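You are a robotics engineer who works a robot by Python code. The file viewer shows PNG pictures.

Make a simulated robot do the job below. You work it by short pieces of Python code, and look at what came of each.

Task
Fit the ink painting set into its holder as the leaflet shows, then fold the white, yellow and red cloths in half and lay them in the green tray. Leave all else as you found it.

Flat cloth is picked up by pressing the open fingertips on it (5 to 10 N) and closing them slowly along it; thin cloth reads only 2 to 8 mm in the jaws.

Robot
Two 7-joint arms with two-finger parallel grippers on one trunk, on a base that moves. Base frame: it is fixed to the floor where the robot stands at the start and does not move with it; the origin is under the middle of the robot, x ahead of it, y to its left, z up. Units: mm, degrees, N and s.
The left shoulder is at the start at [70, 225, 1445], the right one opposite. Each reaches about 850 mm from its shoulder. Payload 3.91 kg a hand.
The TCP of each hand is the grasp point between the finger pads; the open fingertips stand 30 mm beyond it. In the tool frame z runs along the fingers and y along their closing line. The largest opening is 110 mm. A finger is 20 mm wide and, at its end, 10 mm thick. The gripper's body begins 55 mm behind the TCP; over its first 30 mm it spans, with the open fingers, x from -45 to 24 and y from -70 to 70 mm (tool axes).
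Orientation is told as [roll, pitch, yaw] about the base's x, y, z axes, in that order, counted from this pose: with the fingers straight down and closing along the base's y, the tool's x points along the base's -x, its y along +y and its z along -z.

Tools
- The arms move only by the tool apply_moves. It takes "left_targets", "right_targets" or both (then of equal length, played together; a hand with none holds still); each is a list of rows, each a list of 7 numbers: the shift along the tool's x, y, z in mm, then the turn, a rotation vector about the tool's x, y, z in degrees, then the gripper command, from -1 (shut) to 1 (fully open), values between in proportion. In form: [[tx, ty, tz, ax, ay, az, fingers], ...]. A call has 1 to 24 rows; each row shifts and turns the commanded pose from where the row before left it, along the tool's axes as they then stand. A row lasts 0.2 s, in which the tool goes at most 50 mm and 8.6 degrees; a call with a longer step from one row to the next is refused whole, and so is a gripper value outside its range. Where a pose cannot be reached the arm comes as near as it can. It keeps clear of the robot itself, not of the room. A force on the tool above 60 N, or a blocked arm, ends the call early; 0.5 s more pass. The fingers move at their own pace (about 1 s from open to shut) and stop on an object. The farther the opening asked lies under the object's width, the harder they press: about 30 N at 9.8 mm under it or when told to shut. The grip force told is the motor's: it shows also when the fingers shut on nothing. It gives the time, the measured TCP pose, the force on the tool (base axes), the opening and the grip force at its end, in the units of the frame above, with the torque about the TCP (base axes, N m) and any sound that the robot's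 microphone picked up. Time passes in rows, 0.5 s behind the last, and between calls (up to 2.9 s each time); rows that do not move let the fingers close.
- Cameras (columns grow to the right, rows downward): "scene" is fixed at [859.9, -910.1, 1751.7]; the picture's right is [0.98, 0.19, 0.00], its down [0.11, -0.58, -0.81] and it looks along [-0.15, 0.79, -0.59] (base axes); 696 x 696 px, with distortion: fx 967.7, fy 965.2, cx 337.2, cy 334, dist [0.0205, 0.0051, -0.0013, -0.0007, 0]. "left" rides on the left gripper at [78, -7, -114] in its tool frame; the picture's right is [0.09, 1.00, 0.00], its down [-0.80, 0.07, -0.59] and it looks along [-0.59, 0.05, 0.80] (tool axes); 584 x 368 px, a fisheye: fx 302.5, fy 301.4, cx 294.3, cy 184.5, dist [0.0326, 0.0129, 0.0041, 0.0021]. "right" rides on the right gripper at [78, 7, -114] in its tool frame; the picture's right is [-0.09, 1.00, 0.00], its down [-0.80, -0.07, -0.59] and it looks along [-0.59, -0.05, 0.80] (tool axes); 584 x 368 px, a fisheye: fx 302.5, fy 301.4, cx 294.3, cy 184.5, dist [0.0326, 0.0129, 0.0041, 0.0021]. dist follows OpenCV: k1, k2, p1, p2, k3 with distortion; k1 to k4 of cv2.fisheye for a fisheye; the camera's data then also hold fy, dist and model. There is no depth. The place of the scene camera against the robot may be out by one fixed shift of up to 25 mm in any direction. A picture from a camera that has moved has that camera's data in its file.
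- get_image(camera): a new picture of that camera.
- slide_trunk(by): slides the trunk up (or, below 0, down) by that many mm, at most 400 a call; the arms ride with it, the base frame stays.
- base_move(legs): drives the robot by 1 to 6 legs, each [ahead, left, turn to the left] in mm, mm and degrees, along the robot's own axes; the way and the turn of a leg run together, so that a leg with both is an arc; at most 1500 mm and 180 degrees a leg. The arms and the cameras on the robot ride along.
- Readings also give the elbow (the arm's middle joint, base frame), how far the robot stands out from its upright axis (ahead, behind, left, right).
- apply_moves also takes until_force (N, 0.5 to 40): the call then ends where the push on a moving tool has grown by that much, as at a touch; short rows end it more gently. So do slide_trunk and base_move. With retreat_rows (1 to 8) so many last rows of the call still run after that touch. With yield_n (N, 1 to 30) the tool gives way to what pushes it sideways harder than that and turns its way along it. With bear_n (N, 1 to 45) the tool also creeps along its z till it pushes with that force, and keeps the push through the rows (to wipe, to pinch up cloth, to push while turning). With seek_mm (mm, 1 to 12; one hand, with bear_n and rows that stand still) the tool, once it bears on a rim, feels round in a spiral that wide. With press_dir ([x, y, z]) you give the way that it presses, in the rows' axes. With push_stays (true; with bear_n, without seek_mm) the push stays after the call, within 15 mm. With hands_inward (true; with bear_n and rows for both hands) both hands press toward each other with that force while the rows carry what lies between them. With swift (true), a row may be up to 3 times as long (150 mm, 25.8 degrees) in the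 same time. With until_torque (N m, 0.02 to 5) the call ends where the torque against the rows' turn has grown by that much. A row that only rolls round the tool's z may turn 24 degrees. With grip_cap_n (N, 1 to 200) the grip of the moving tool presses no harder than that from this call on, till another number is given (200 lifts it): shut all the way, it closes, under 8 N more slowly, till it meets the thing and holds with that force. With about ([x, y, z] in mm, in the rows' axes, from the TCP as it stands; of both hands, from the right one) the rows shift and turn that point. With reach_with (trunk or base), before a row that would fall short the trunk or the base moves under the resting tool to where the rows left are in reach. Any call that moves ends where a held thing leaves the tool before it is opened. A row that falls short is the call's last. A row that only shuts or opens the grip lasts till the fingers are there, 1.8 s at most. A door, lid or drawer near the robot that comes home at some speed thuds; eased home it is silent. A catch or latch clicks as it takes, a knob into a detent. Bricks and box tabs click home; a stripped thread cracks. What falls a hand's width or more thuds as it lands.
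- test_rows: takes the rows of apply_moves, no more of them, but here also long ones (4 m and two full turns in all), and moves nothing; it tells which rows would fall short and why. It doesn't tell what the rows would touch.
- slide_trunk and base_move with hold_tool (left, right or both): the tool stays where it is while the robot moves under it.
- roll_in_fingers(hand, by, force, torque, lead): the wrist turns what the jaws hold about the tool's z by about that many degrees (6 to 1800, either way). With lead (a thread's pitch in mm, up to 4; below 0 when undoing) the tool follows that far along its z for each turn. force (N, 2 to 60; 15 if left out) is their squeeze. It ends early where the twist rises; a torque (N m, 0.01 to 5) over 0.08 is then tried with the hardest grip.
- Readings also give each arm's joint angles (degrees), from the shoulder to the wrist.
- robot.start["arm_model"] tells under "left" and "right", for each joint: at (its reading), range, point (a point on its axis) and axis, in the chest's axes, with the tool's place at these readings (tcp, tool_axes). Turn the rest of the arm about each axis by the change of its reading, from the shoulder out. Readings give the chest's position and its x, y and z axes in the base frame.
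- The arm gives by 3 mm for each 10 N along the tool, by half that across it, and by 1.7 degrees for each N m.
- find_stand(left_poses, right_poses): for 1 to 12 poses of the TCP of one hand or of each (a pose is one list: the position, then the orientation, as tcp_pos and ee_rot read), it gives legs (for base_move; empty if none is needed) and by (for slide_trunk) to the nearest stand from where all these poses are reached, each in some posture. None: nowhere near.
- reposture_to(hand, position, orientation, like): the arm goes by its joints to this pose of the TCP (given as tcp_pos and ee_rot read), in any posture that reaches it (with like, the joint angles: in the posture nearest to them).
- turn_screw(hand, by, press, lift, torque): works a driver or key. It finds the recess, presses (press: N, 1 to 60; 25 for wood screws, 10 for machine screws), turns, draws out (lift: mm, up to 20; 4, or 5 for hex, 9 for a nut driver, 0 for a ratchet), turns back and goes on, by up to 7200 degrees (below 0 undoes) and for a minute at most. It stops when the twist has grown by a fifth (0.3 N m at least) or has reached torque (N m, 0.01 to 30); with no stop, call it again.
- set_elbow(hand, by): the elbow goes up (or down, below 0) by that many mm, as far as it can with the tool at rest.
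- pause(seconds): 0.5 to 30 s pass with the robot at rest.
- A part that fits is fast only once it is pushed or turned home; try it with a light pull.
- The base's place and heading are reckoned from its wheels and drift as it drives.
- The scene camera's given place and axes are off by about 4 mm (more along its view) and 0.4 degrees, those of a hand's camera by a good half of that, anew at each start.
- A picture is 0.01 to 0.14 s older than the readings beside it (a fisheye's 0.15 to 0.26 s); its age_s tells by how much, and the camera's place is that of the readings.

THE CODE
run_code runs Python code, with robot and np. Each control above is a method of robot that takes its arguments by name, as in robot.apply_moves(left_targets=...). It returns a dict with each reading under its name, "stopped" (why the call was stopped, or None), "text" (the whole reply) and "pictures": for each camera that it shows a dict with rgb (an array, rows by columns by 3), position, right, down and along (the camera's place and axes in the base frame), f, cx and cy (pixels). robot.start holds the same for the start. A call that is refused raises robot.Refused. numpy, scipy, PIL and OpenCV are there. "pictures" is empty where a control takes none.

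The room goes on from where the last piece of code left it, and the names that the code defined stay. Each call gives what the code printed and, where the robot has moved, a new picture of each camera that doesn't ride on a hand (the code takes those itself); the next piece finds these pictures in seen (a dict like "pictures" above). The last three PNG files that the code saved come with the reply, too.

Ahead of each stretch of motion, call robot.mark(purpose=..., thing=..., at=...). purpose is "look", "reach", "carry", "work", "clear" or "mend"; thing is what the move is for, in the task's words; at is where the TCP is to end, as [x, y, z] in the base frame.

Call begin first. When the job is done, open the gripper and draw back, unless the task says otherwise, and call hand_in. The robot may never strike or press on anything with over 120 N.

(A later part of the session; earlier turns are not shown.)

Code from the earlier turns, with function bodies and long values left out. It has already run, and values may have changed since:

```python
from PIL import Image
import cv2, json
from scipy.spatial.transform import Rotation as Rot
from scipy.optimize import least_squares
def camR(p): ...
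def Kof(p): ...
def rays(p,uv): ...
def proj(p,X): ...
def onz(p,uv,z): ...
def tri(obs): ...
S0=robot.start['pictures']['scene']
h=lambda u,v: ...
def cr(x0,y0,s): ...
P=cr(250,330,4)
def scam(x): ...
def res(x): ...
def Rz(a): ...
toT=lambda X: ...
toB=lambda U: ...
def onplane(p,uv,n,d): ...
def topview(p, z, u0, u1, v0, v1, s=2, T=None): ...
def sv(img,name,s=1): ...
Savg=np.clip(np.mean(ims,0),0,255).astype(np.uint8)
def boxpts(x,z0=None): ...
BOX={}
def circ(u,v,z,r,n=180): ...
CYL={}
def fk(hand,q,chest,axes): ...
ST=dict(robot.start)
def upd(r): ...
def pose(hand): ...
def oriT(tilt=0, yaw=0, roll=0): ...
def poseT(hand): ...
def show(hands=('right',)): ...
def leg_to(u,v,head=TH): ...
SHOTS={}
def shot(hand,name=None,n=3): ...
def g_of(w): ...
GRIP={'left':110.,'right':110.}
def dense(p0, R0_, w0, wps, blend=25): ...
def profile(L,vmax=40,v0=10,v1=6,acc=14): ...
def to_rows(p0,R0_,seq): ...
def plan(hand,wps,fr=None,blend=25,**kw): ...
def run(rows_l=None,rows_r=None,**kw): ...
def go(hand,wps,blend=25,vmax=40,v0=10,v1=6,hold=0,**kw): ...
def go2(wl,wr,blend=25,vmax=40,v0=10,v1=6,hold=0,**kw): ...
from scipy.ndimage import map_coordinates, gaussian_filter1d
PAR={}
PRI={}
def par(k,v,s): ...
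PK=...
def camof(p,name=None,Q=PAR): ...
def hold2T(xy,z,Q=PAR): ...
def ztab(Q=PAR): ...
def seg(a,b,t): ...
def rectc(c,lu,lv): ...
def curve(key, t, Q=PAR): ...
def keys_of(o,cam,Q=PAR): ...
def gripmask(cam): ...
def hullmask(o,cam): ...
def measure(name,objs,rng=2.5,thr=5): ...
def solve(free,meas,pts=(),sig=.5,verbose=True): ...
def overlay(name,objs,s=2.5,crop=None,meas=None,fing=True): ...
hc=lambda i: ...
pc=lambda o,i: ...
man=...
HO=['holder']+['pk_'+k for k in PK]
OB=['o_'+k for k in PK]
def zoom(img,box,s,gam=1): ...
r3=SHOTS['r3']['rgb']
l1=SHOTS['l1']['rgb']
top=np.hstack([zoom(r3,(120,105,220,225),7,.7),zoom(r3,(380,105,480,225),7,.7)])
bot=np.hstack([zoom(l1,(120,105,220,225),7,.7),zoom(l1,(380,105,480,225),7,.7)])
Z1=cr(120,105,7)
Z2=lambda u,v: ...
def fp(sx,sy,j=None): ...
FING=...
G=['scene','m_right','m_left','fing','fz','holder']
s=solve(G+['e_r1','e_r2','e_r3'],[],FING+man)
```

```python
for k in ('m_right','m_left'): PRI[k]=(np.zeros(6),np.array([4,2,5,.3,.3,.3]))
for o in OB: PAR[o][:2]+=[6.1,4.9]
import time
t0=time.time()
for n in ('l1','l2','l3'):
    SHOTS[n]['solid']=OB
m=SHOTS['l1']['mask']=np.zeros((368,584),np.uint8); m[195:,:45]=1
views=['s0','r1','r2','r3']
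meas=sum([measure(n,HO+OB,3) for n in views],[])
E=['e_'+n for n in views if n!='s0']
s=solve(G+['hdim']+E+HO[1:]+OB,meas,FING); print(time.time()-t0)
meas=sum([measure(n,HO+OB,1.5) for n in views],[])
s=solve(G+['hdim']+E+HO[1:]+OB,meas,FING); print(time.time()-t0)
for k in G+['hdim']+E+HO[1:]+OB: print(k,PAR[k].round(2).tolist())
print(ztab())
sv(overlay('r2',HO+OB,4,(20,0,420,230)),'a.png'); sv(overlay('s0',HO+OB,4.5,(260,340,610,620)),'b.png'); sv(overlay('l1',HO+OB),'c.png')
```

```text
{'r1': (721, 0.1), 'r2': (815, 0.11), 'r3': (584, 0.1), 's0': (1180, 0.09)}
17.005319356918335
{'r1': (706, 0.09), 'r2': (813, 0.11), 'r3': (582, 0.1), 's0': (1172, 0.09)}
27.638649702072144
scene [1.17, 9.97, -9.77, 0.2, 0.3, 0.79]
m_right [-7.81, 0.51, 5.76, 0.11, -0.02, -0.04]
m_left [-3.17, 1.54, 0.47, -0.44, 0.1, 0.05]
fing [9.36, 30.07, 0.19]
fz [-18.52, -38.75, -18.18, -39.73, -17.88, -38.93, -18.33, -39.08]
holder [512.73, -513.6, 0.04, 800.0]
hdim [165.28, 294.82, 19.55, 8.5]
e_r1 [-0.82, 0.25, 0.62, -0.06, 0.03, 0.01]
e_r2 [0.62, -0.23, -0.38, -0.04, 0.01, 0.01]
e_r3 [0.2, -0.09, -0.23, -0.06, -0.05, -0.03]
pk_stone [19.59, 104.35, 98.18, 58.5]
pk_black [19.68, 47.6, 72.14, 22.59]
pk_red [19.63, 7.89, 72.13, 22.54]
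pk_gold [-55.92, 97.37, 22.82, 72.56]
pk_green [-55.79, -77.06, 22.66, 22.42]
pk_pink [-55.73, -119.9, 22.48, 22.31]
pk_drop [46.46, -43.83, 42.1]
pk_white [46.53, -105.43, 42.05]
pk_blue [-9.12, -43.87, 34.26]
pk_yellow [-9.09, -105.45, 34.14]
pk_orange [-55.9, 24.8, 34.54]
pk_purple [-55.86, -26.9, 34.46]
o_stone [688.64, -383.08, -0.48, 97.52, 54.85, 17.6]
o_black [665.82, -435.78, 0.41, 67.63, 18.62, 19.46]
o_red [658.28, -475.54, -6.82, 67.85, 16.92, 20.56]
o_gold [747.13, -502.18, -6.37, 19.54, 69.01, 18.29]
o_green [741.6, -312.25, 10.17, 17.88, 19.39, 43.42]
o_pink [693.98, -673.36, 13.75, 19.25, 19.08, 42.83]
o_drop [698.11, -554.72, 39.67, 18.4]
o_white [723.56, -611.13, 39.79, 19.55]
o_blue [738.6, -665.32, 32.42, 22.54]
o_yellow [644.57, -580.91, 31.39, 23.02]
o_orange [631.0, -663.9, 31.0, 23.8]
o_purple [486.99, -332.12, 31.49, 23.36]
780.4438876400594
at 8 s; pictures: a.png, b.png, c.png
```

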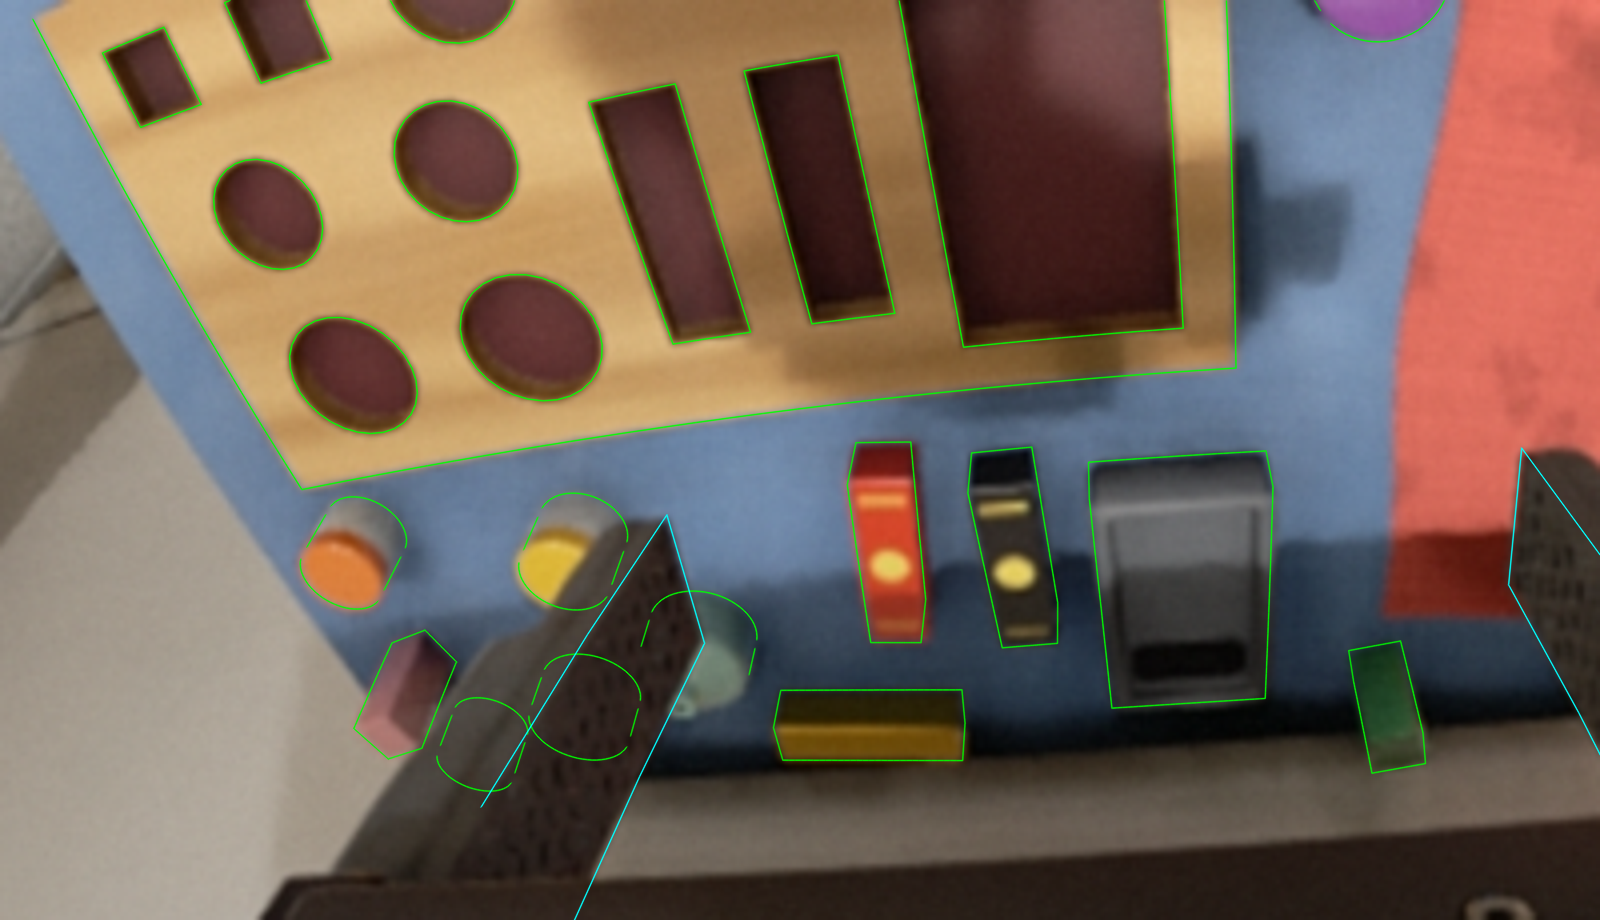

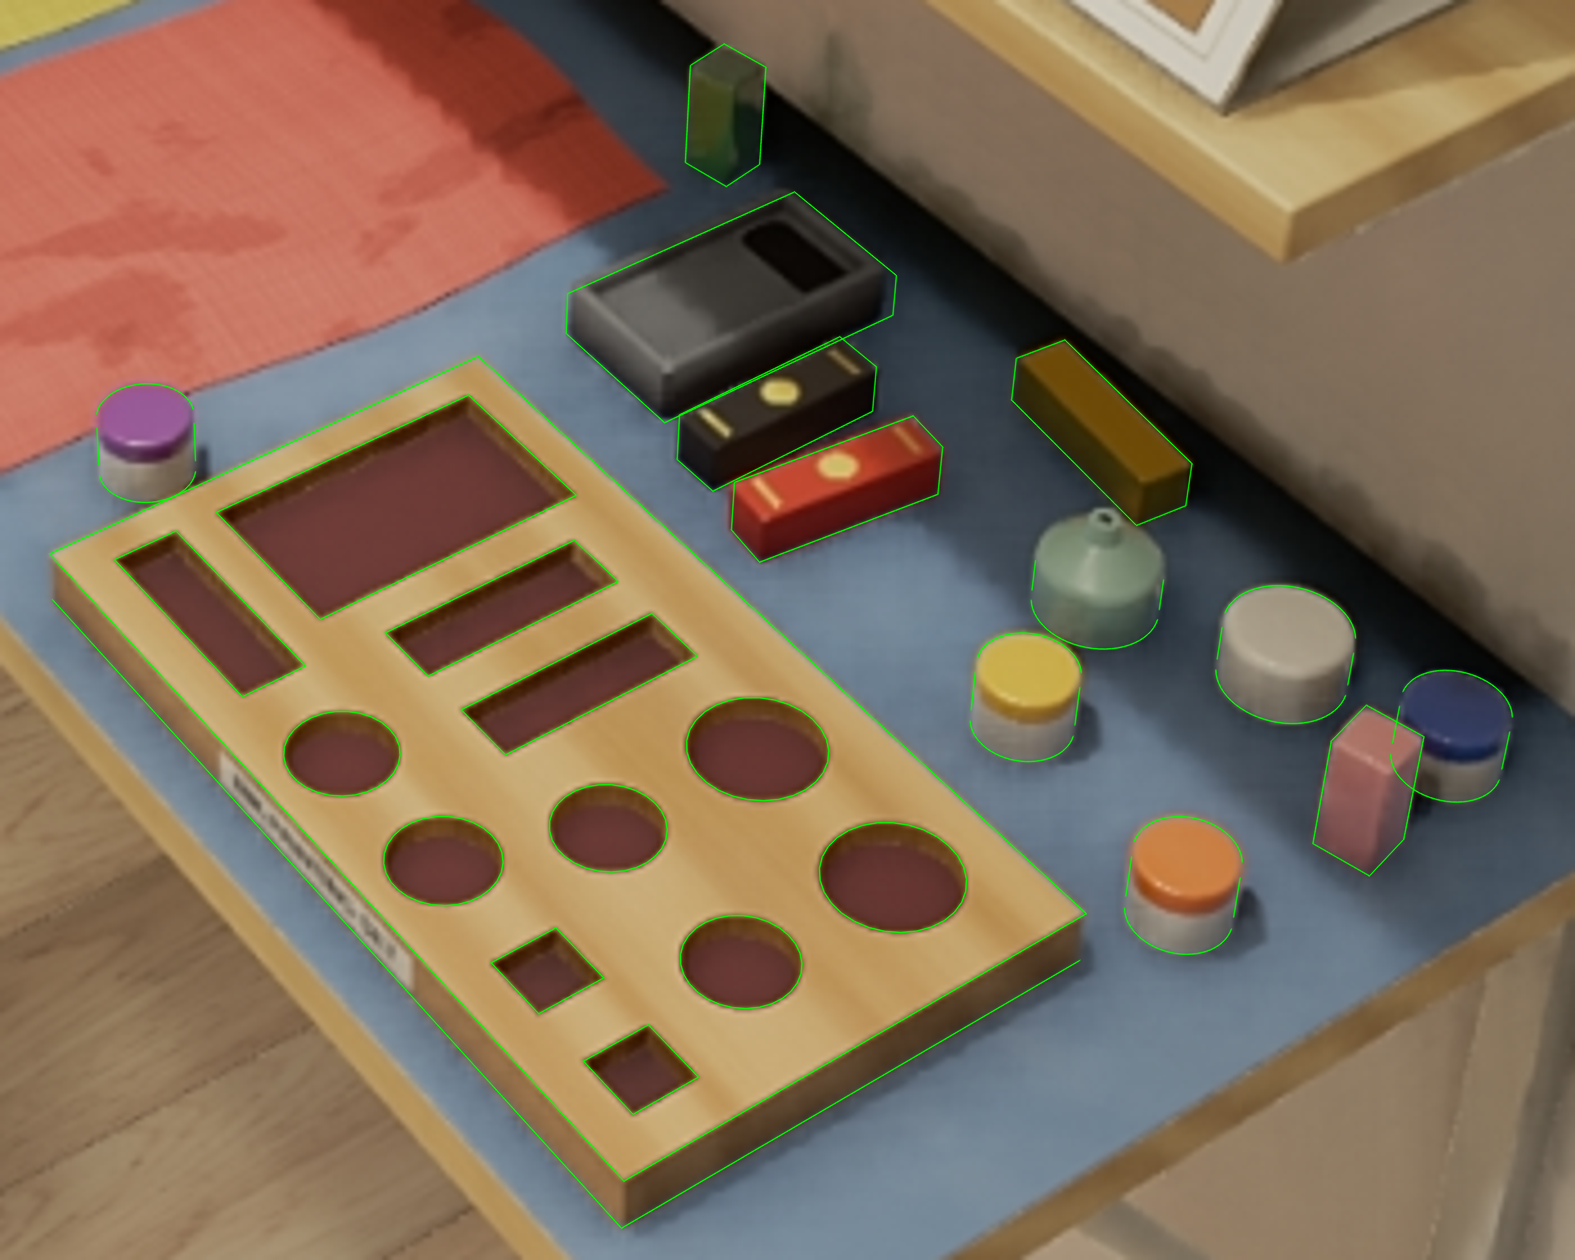

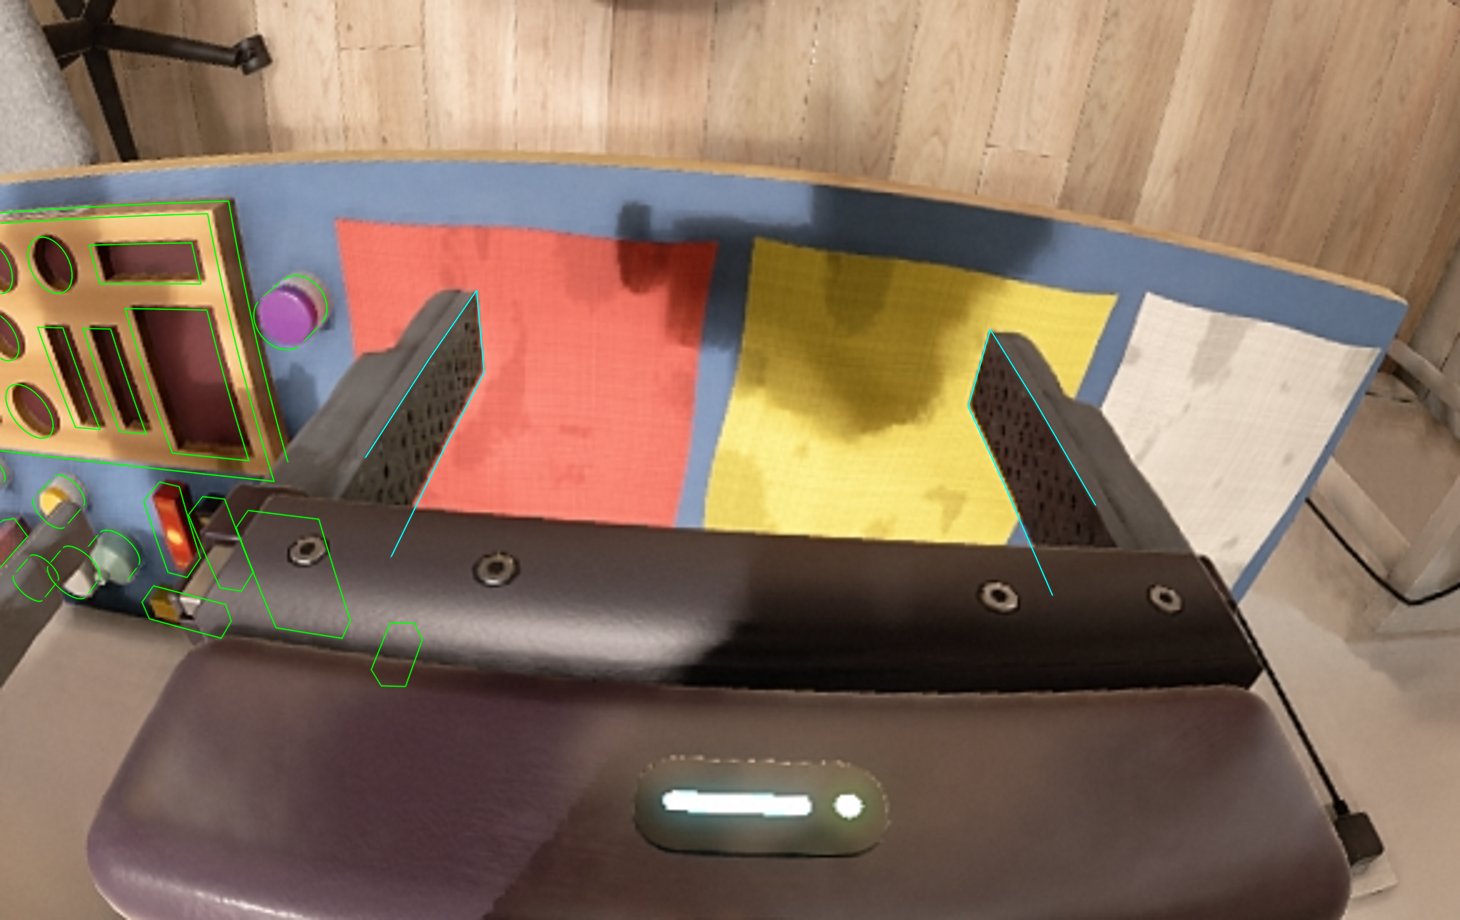

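```python
# pocket depth from the far walls' lower edges
ko=keys_of
def keys_dep(o,cam,Q=PAR): return [((o,'bot',2),np.linspace(.2,.8,10))]
keys_of=keys_dep
PAR['hdim'][3]=8.
md=measure('r3',['pk_stone','pk_gold','pk_black'],1.2,2)+measure('s0',['pk_stone','pk_gold'],1.2,2)
keys_of=ko
for m_ in md:
    def f(d):
        Q=dict(PAR); Q['hdim']=np.r_[PAR['hdim'][:3],d]
        return ((proj(camof(SHOTS[m_[0]],m_[0]),toB(curve(m_[1],m_[2],Q)))-m_[3])*m_[4]).sum(1)
    print(m_[0],m_[1],least_squares(f,[8.]).x)
def tcp_for(u,v,zlow,tilt,yaw):
    Rm=oriT(tilt,yaw); low=(Rm@[10,0,30])[2]; ref=Rm@[2,0,30]
    return np.array([u-ref[0],v-ref[1],zlow-low]),Rm
robot.mark(purpose='reach',thing='inkstone of the ink painting set',at=toB(tcp_for(688.6,-383.1,790,15,-.5)[0]).tolist())
r=upd(robot.slide_trunk(by=-125,hold_tool='both')); show(('left','right'))
p1,R1=tcp_for(688.6,-383.1,813,15,-.5)
rows,seq,L=plan('right',[([560,-393,848],R1,85),(p1,R1,61)])
print(robot.test_rows(right_targets=rows)['text'])
```

```text
r3 ('pk_stone', 'bot', 2) [9.1]
r3 ('pk_gold', 'bot', 2) [9.2]
r3 ('pk_black', 'bot', 2) [9.2]
s0 ('pk_stone', 'bot', 2) [9.5]
s0 ('pk_gold', 'bot', 2) [9.9]
left T [468.7 -70.  891.4] rpy [ -0.2 -24.9  -0. ] F [0.7 1.  1.6] M [-0.15, 0.47, -0.12] w 110.1 g 0.0 
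   q [-17.2, -7.3, 6.7, 133.1, -30.9, -90.5, 20.2] elbow [ 60.9 -96.8 932. ] j5 [ 322.3  -43.6 1034.2] j6 [ 385.8  -69.3 1064.8]
right T [ 503.7 -400.   877.3] rpy [  0.1 -14.9  -0.1] F [ 0.1  0.5 -1.7] M [-0.21, 0.05, 0.07] w 110.1 g 0.0 
   q [-1.7, 6.1, -20.0, 119.7, -1.8, -102.0, 23.7] elbow [ 147.9 -534.3  923. ] j5 [ 391.2 -429.5 1029.3] j6 [ 452.  -400.1 1061.8]
   t 9.7 stopped None chest [  66.6 -285.8 1222.1]
every row is in reach
at 10 s; pictures: scene
```

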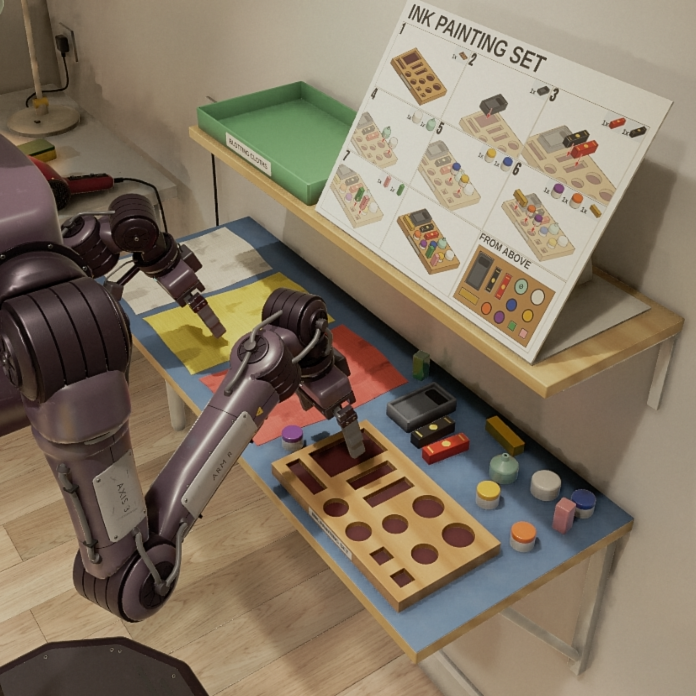

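```python
PAR['hdim'][3]=9.3
KNOWN_TXT=set(robot.start)|{"left joints allow a turn about the tool's z of","right joints allow a turn about the tool's z of"}
def run(rows_l=None,rows_r=None,**kw):
    n=len(rows_l or rows_r); r=None
    for i in range(0,n,24):
        a={}
        if rows_l: a['left_targets']=rows_l[i:i+24]
        if rows_r: a['right_targets']=rows_r[i:i+24]
        r=upd(robot.apply_moves(**a,**kw))
        for hd,k in (('left','left_targets'),('right','right_targets')):
            if k in a: GRIP[hd]=(a[k][-1][6]+1)*55
        extra=[l for l in r['text'].split('\n') if l.split(':')[0] not in KNOWN_TXT]
        if extra: print('  >>',extra)
        if r['stopped']: print('STOPPED',r['stopped']); break
    return r
go('right',[([560,-393,848],R1,85),(p1,R1,61)]); show(); print(p1)
shot('right','r4'); par('e_r4',np.zeros(6),[.5,.5,.5,.1,.1,.1])
sv(overlay('r4',HO+OB),'a.png')
```

```text
right T [ 682.7 -382.6  844.7] rpy [ -0.  -15.2  -0.5] F [-1.1  0.1  0.1] M [0.07, -0.16, 0.08] w 62.1 g 0.0 
   q [27.1, -2.8, -15.2, 76.8, -2.4, -88.9, 19.3] elbow [ 291.1 -487.   965. ] j5 [ 561.3 -406.4 1012.3] j6 [ 630.2 -382.1 1029.7]
   t 11.5 stopped None chest [  67.6 -285.5 1222.4]
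[ 682.8 -383.   844.6]
at 12 s; pictures: scene, a.png
```

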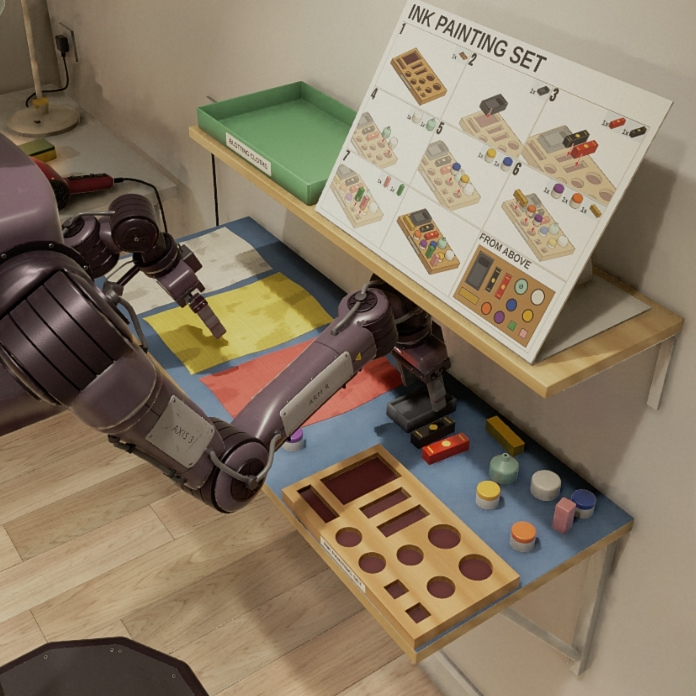

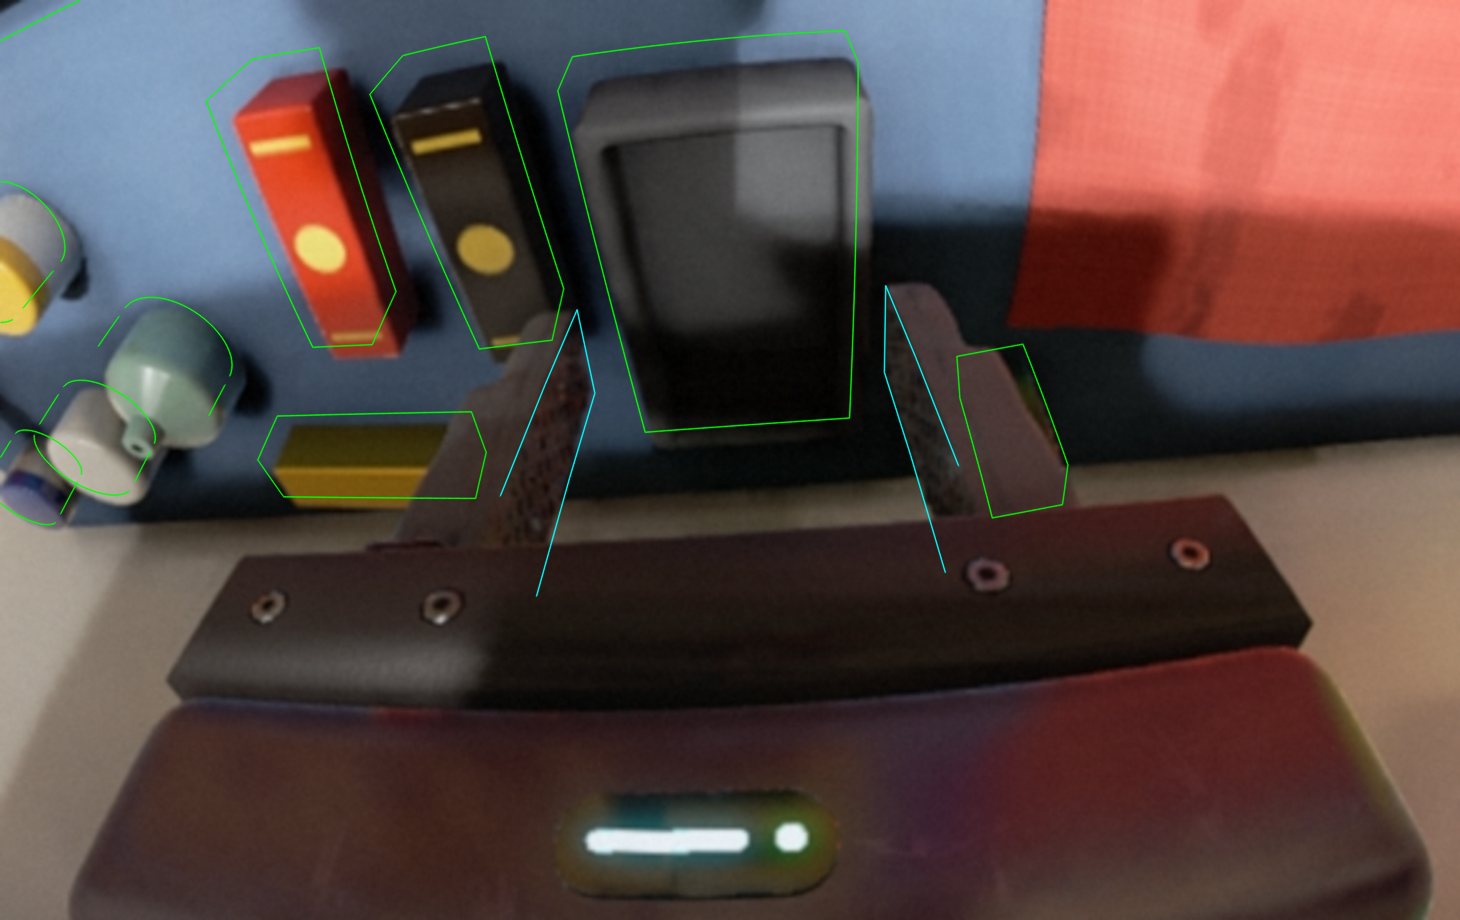

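```python
print(ST['text'])
r=robot.get_image(camera='right'); print(r['text'], {k:v for k,v in r['pictures']['right'].items() if k in('position','age_s')}, SHOTS['r4']['position'])
shot('right','r4'); shot('scene','s4',6); shot('left','l4')
sv(overlay('r4',HO+OB),'a.png'); sv(overlay('s4',HO+OB,4,(240,330,640,680)),'b.png'); sv(overlay('l4',HO+OB),'c.png')
```

```text
time_s: 11.5
left_tcp_pos: [374.7, 289.8, 890.8]
left_ee_rot: [-0.2, -24.9, 46.2]
left_ft_force: [-0.1, 1.0, 1.5]
left_moment: [-0.36, 0.19, -0.13]
left_gripper_width: 110.1
left_grip_force: 0.0
left_joint angles: [-17.5, -7.1, 6.6, 133.2, -30.9, -90.3, 20.3]
left_elbow: [111.0, -23.0, 932.0]
right_tcp_pos: [748.7, 227.9, 844.7]
right_ee_rot: [0.0, -15.2, 45.7]
right_ft_force: [-0.8, -0.7, 0.1]
right_moment: [0.17, -0.06, 0.08]
right_gripper_width: 62.1
right_grip_force: 0.0
right_joint angles: [27.1, -2.8, -15.2, 76.8, -2.4, -88.9, 19.3]
right_elbow: [553.0, -127.0, 965.0]
right joints allow a turn about the tool's z of: [140.0, -340.0]
trunk travel left (down, up): [-717.0, 223.0]
robot x, y, heading: [250.7, -153.1, 47.2]
stands out: [650.0, 260.0, 290.0, 280.0]
chest position: [252.9, -148.8, 1222.4]
chest axes: [[0.6791, 0.7341, -0.0032], [-0.7341, 0.6791, -0.0003], [0.002, 0.0026, 1.0]]
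taken {'position': array([670.3, 156.9, 934.2]), 'age_s': 0.255} [670.3 156.9 934.2]
at 12 s; pictures: a.png, b.png, c.png
```

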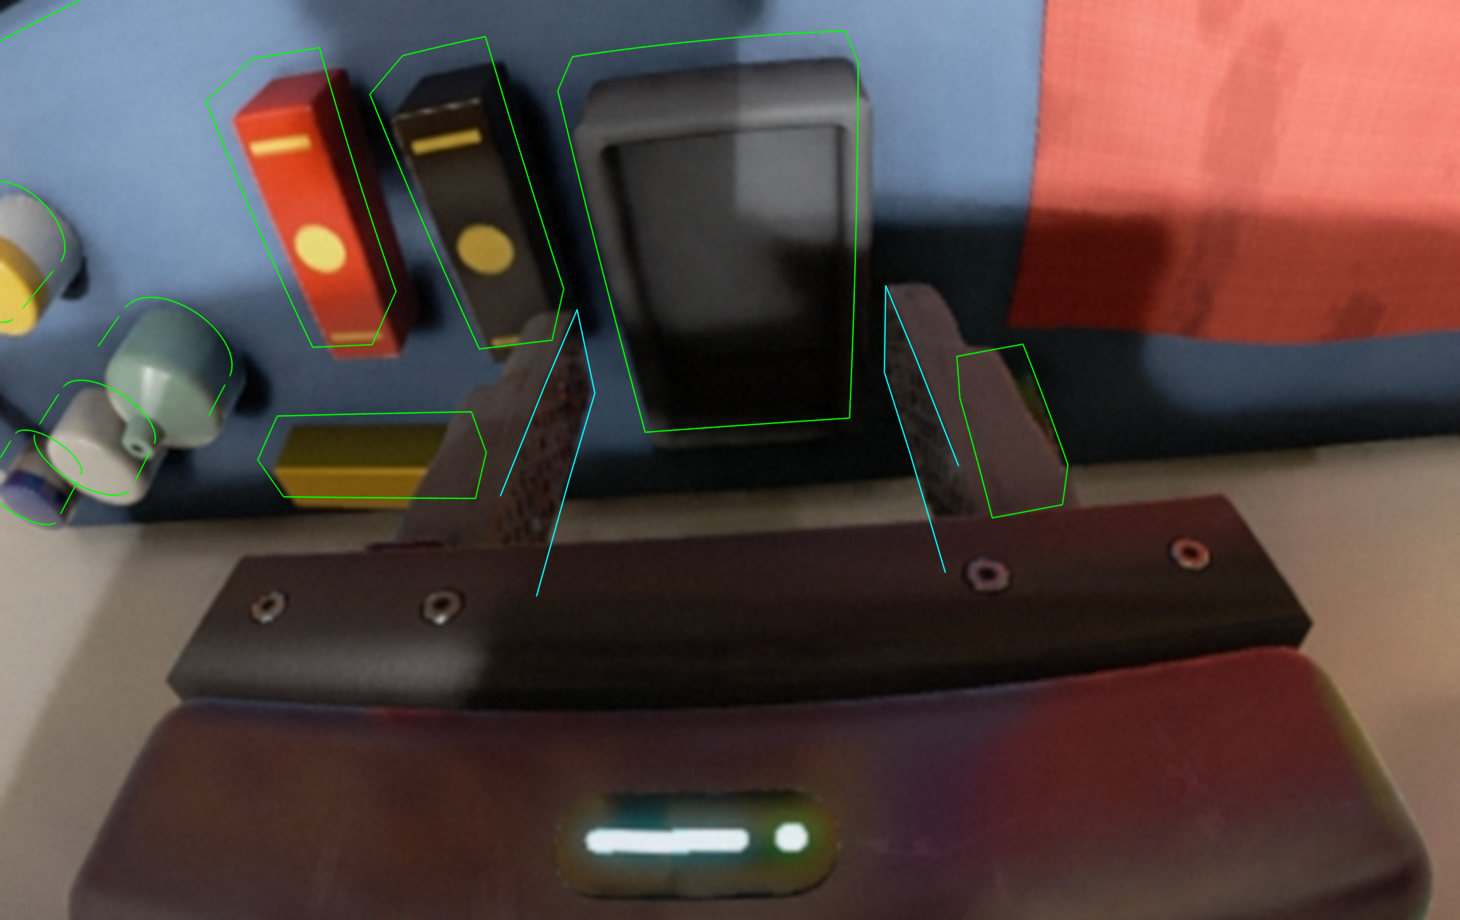

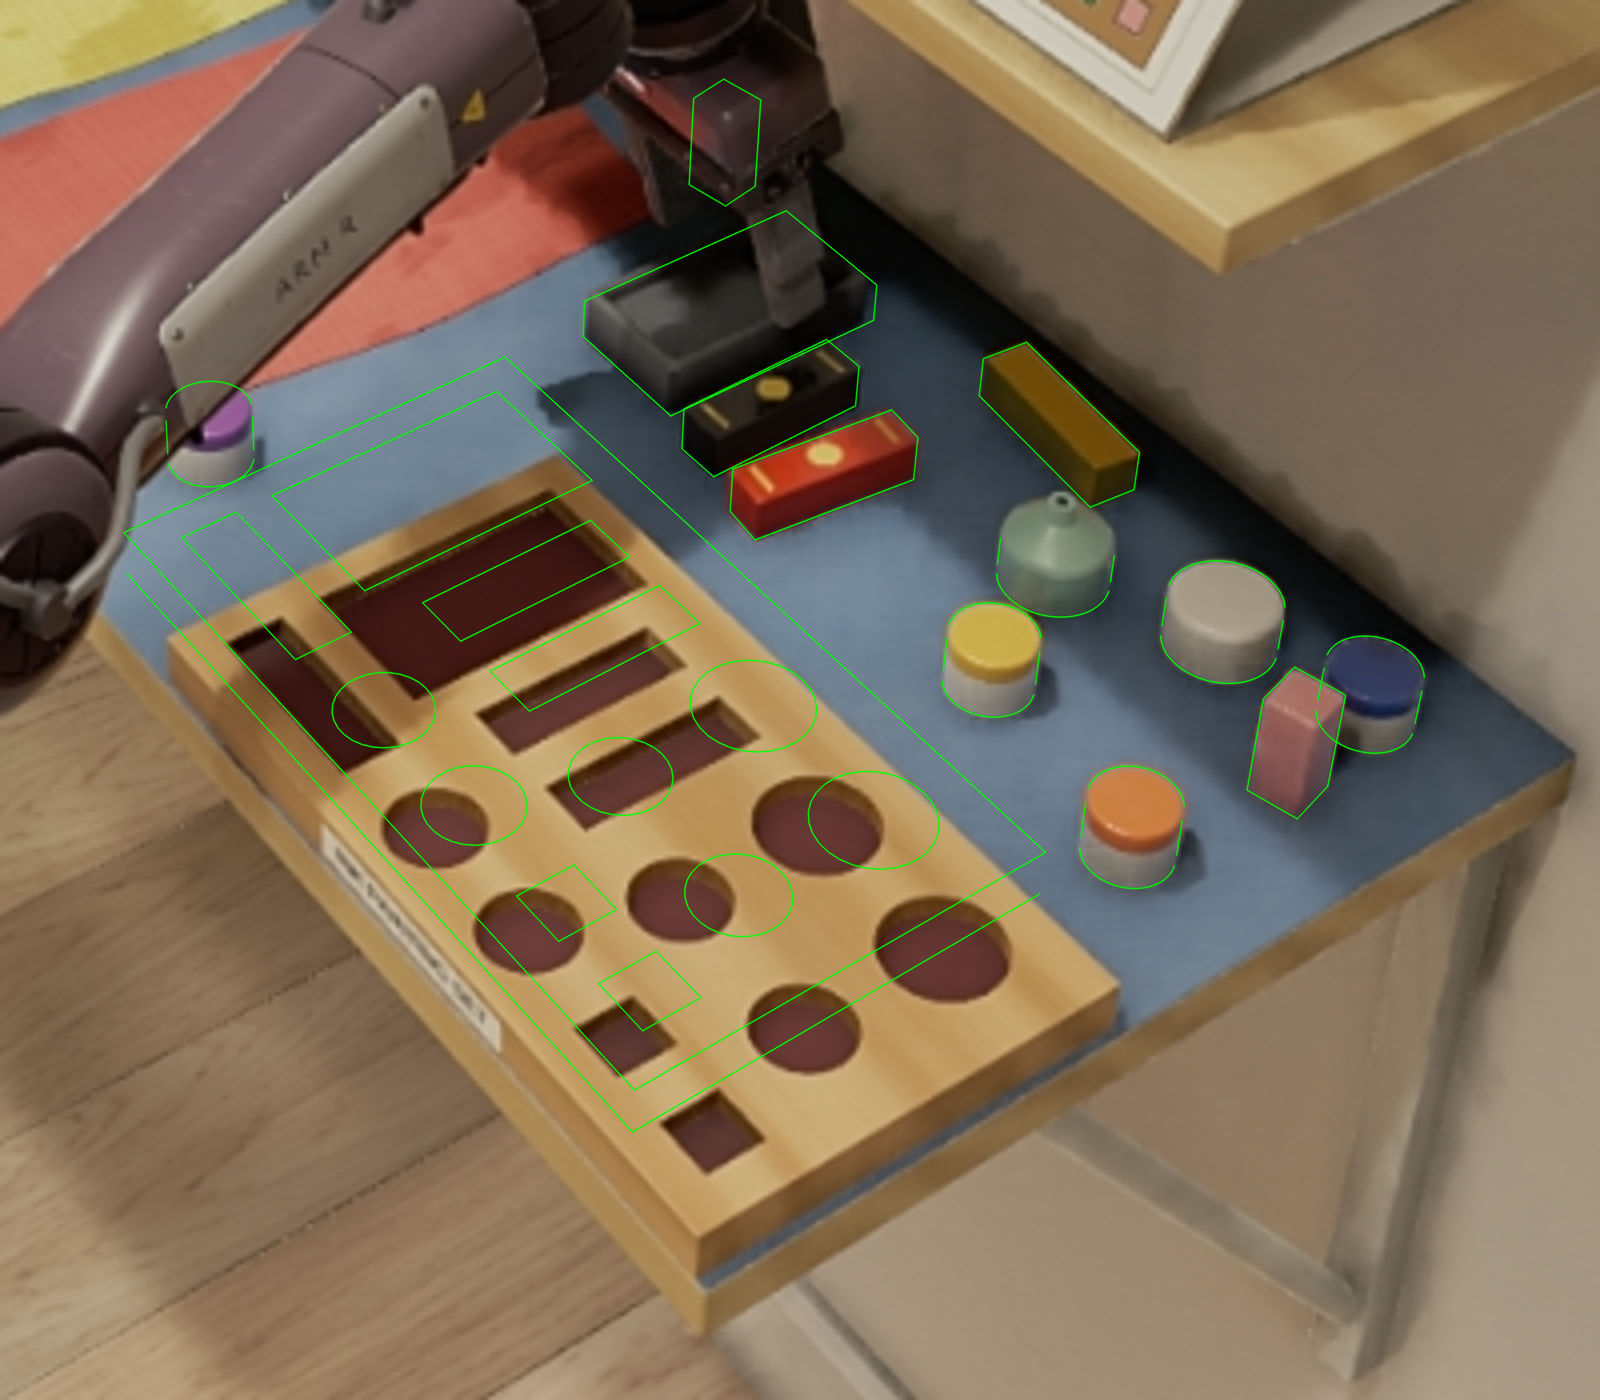

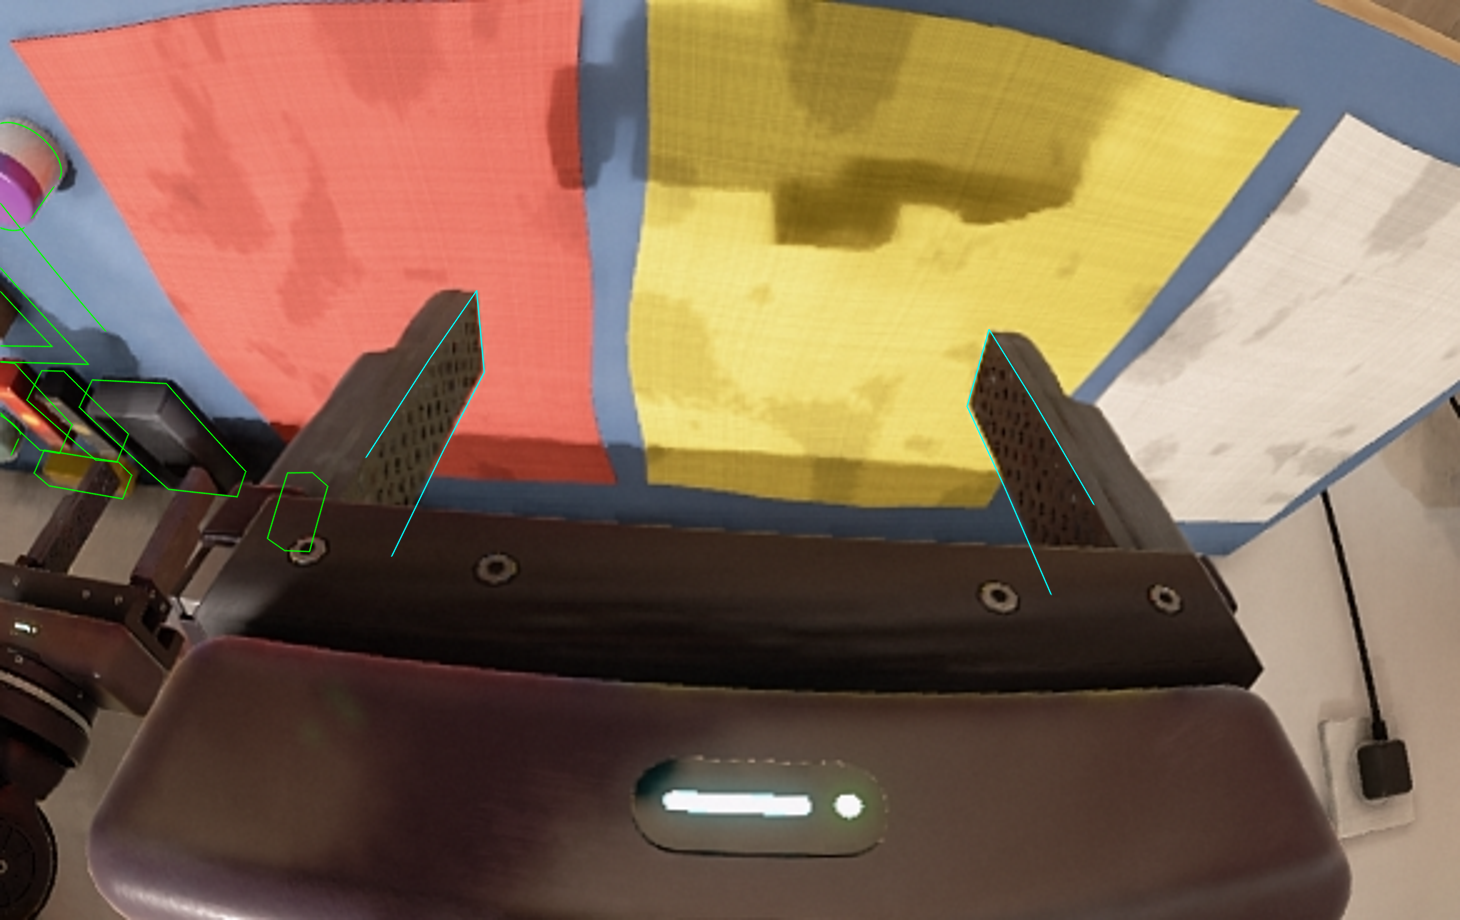

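```python
PAR_bak={k:v.copy() for k,v in PAR.items()}
cam=camof(SHOTS['s4']); tp,tR=pose('right'); w=31
im=zoom(cam['rgb'],(390,350,470,430),14,.6)
for s_ in (-1,1):
    for y in (w,w+10):
        pts=np.array([[10,y,-10],[10,y,30],[-10,y,30],[-10,y,-10]])*[1,s_,1]
        cv2.polylines(im,[((proj(cam,tp+pts@tR.T)-[390,350]+.5)*14).astype(np.int32)],False,(0,255,255),1)
sv(im,'a.png')
q=cr(0,0,2.5)
oc=lambda o,kind,i:(lambda Q,cam:toB(curve((o,kind,i),np.array([0.]),Q)))
octr=lambda o:(lambda Q,cam:toB(np.r_[Q[o][:2],ztab(Q)+18.8]))
par('e_r4',np.zeros(6),[10,10,10,3,3,3])
man4=[('r4',octr('o_red'),q(320,248),.5),('r4',octr('o_black'),q(486,249),.5),('r4',oc('o_red','bot',0),q(345,68),1),('r4',oc('o_red','top',1),q(235,122),1),('r4',oc('o_gold','top',1),q(274,470),1),('r4',oc('o_gold','bot',1),q(292,427),1),('r4',oc('o_stone','bot',0),q(856,57),2),('r4',oc('o_red','top',2),q(333,357),1),('r4',oc('o_red','top',3),q(399,356),1)]
s=solve(['e_r4'],[],man4); print(s.fun, PAR['e_r4'], toT(PAR['e_r4'][:3]), toT(PAR['e_r4'][3:]))
m4=measure('r4',OB,2.5); s=solve(['e_r4'],m4); print(toT(PAR['e_r4'][:3]), toT(PAR['e_r4'][3:]))
sv(overlay('r4',OB),'b.png')
a=SHOTS['l3']['rgb'].astype(float); b=SHOTS['l4']['rgb'].astype(float)
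sv(np.clip(128+(a-b),0,255).astype(np.uint8),'c.png',2)
```

```text
{}
[ 0.  -0.8  1.5 -1.  -0.5  1.3 -0.4  0.1  0.5 -0.6  1.  -0.5 -0.5  1.  -0.1  1.5 -3.2  1.4 -0.4 -0.5  0.1 -0.4  0.  -0. ] [-3.7 -5.4  0.8 -1.2  0.1 -0. ] [-6.4 -1.1  0.8] [-0.8  0.9 -0. ]
{'r4': (277, 0.66)}
[-4.8 -1.6  0.9] [-0.4  1.6  0.2]
at 12 s; pictures: a.png, b.png, c.png
```

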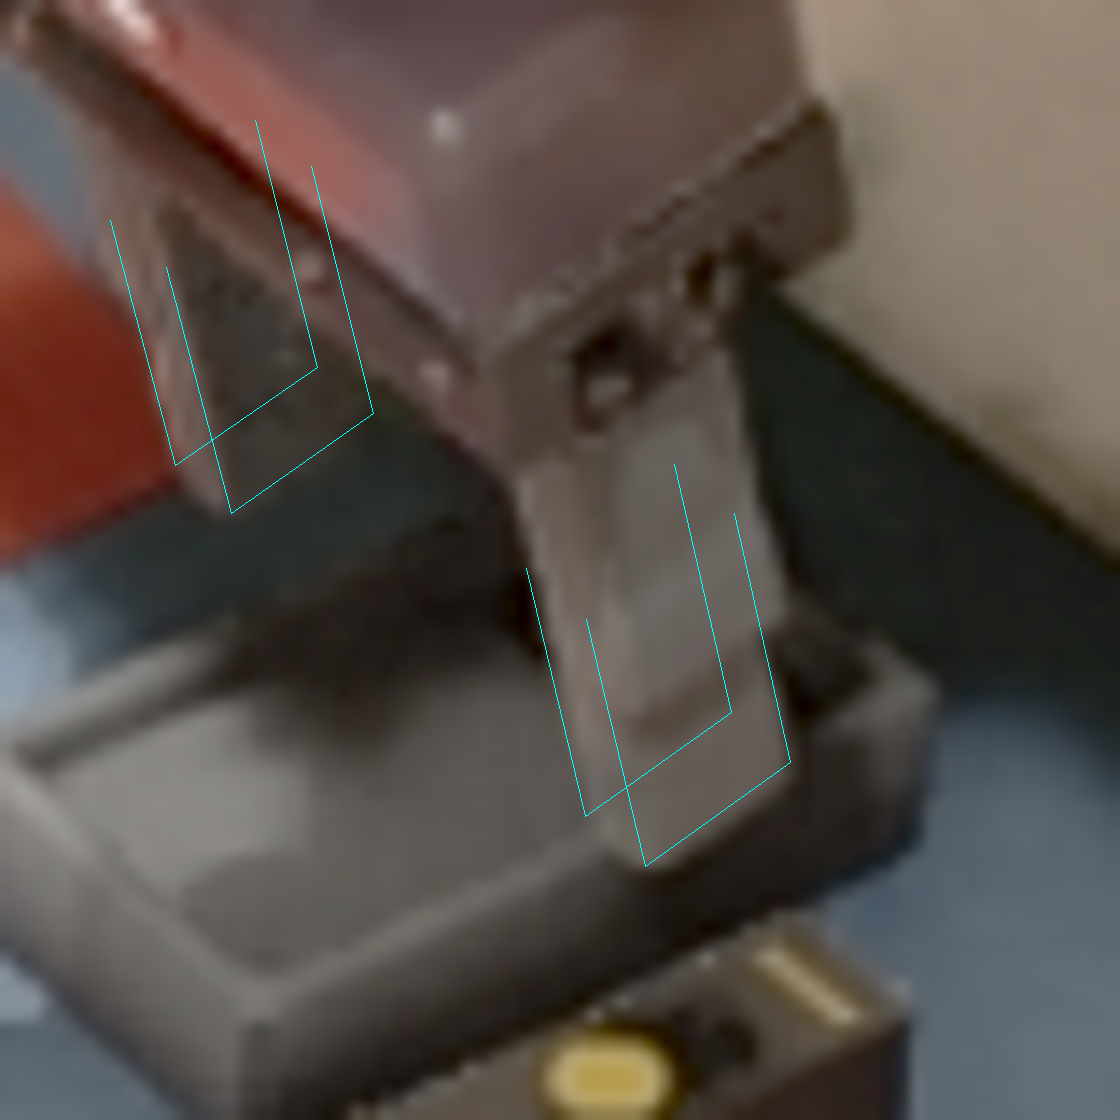

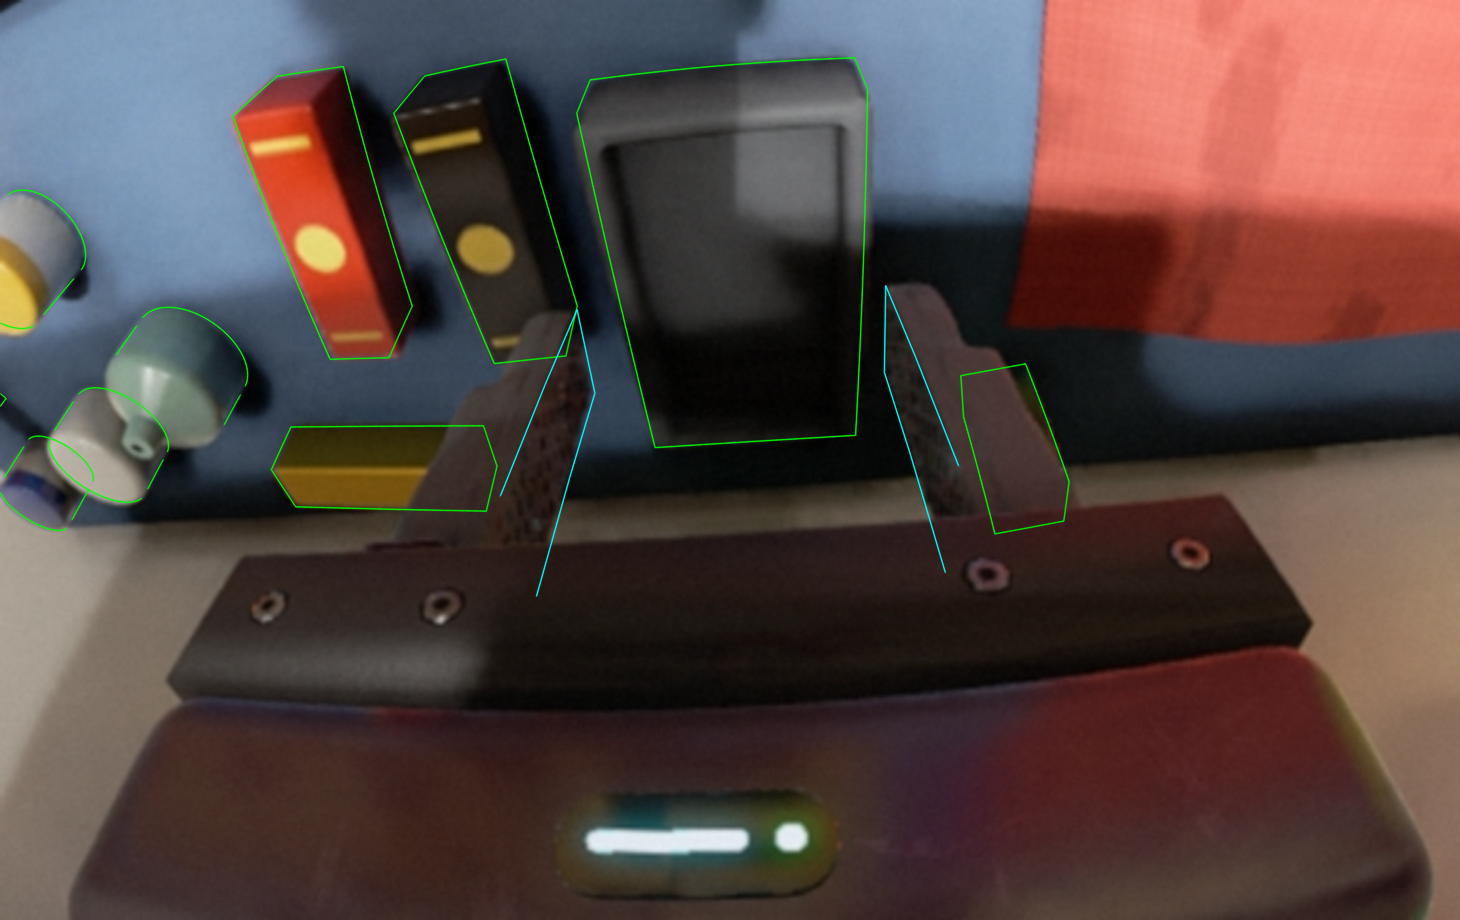

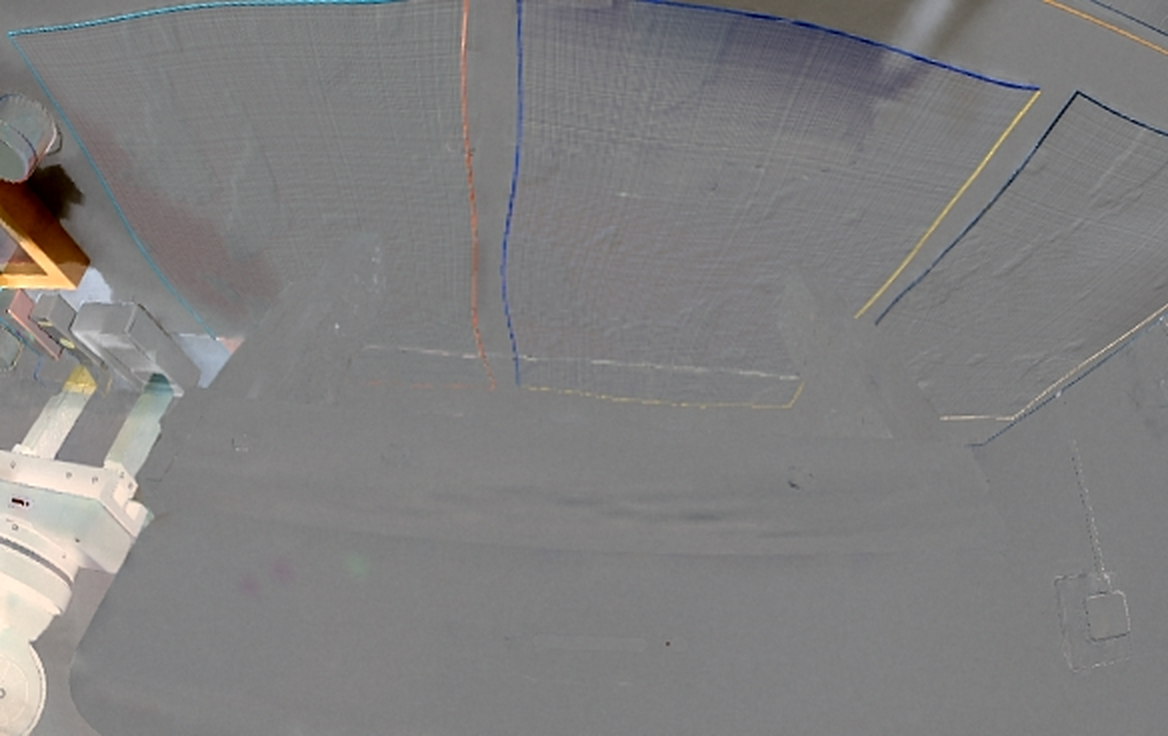

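```python
b4=cr(240,330,4)
PRI['holder']=(PAR['holder'].copy(),np.array([200,200,30,.02]))
man5=[('s4',hc(1),b4(700,1238),.5),('s4',hc(0),b4(167,637),.5),('s4',hc(3),b4(555,453),.5),('s4',hc(2),b4(1120,985),.5)]
solve(['holder'],[],man5); solve(['holder'],measure('s4',HO,1.5)); print(PAR['holder'].round(2).tolist())
def fit_holder_scene(name):
    shot('scene',name,3); old=PAR['holder'].copy()
    PRI['holder']=(old.copy(),np.array([20,20,5,.02]))
    solve(['holder'],measure(name,HO[1:],2.5)); print('holder',PAR['holder'].round(2).tolist(),'moved',(PAR['holder']-old).round(2).tolist())
ZTAB=ztab(); ZFL=PAR['holder'][3]-9.3
def pocket(k):
    return hold2T(PAR['pk_'+k][:2],0)[0]
def grip_close(hand='right',w=0):
    return run(**{('rows_l' if hand=='left' else 'rows_r'):[[0,0,0,0,0,0,g_of(w)]]})
pg,Rg=tcp_for(688.7,-383.0,ZTAB+10.8,15,-.5)
go('right',[(pg,Rg,None)],vmax=8,v0=6,v1=4,until_force=9); show()
```

```text
{}
{'s4': (700, 0.08)}
[496.59, -566.58, -0.33, 800.0]
  >> ["stopped in row 4 (right hand): the force on the tool changed by as much as was asked; the commanded pose now lies on the row's line, as far along as the tool got"]
STOPPED stopped in row 4 (right hand): the force on the tool changed by as much as was asked; the commanded pose now lies on the row's line, as far along as the tool got
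right T [ 682.6 -382.9  830.4] rpy [ -0.3 -15.2  -0.4] F [1.4 0.5 0.4] M [-0.11, 0.26, 0.0] w 62.1 g 0.0 
   q [26.7, -2.5, -15.8, 75.1, -2.1, -86.9, 19.4] elbow [ 289.6 -488.4  964. ] j5 [ 560.4 -405.9 1000.2] j6 [ 629.8 -381.4 1014.9]
   t 13.1 stopped stopped in row 4 (right hand): the force on the tool changed by as much as was asked; the commanded pose now lies on the row's line, as far along as the tool got chest [  67.4 -285.6 1222.3]
at 13 s; pictures: scene
```

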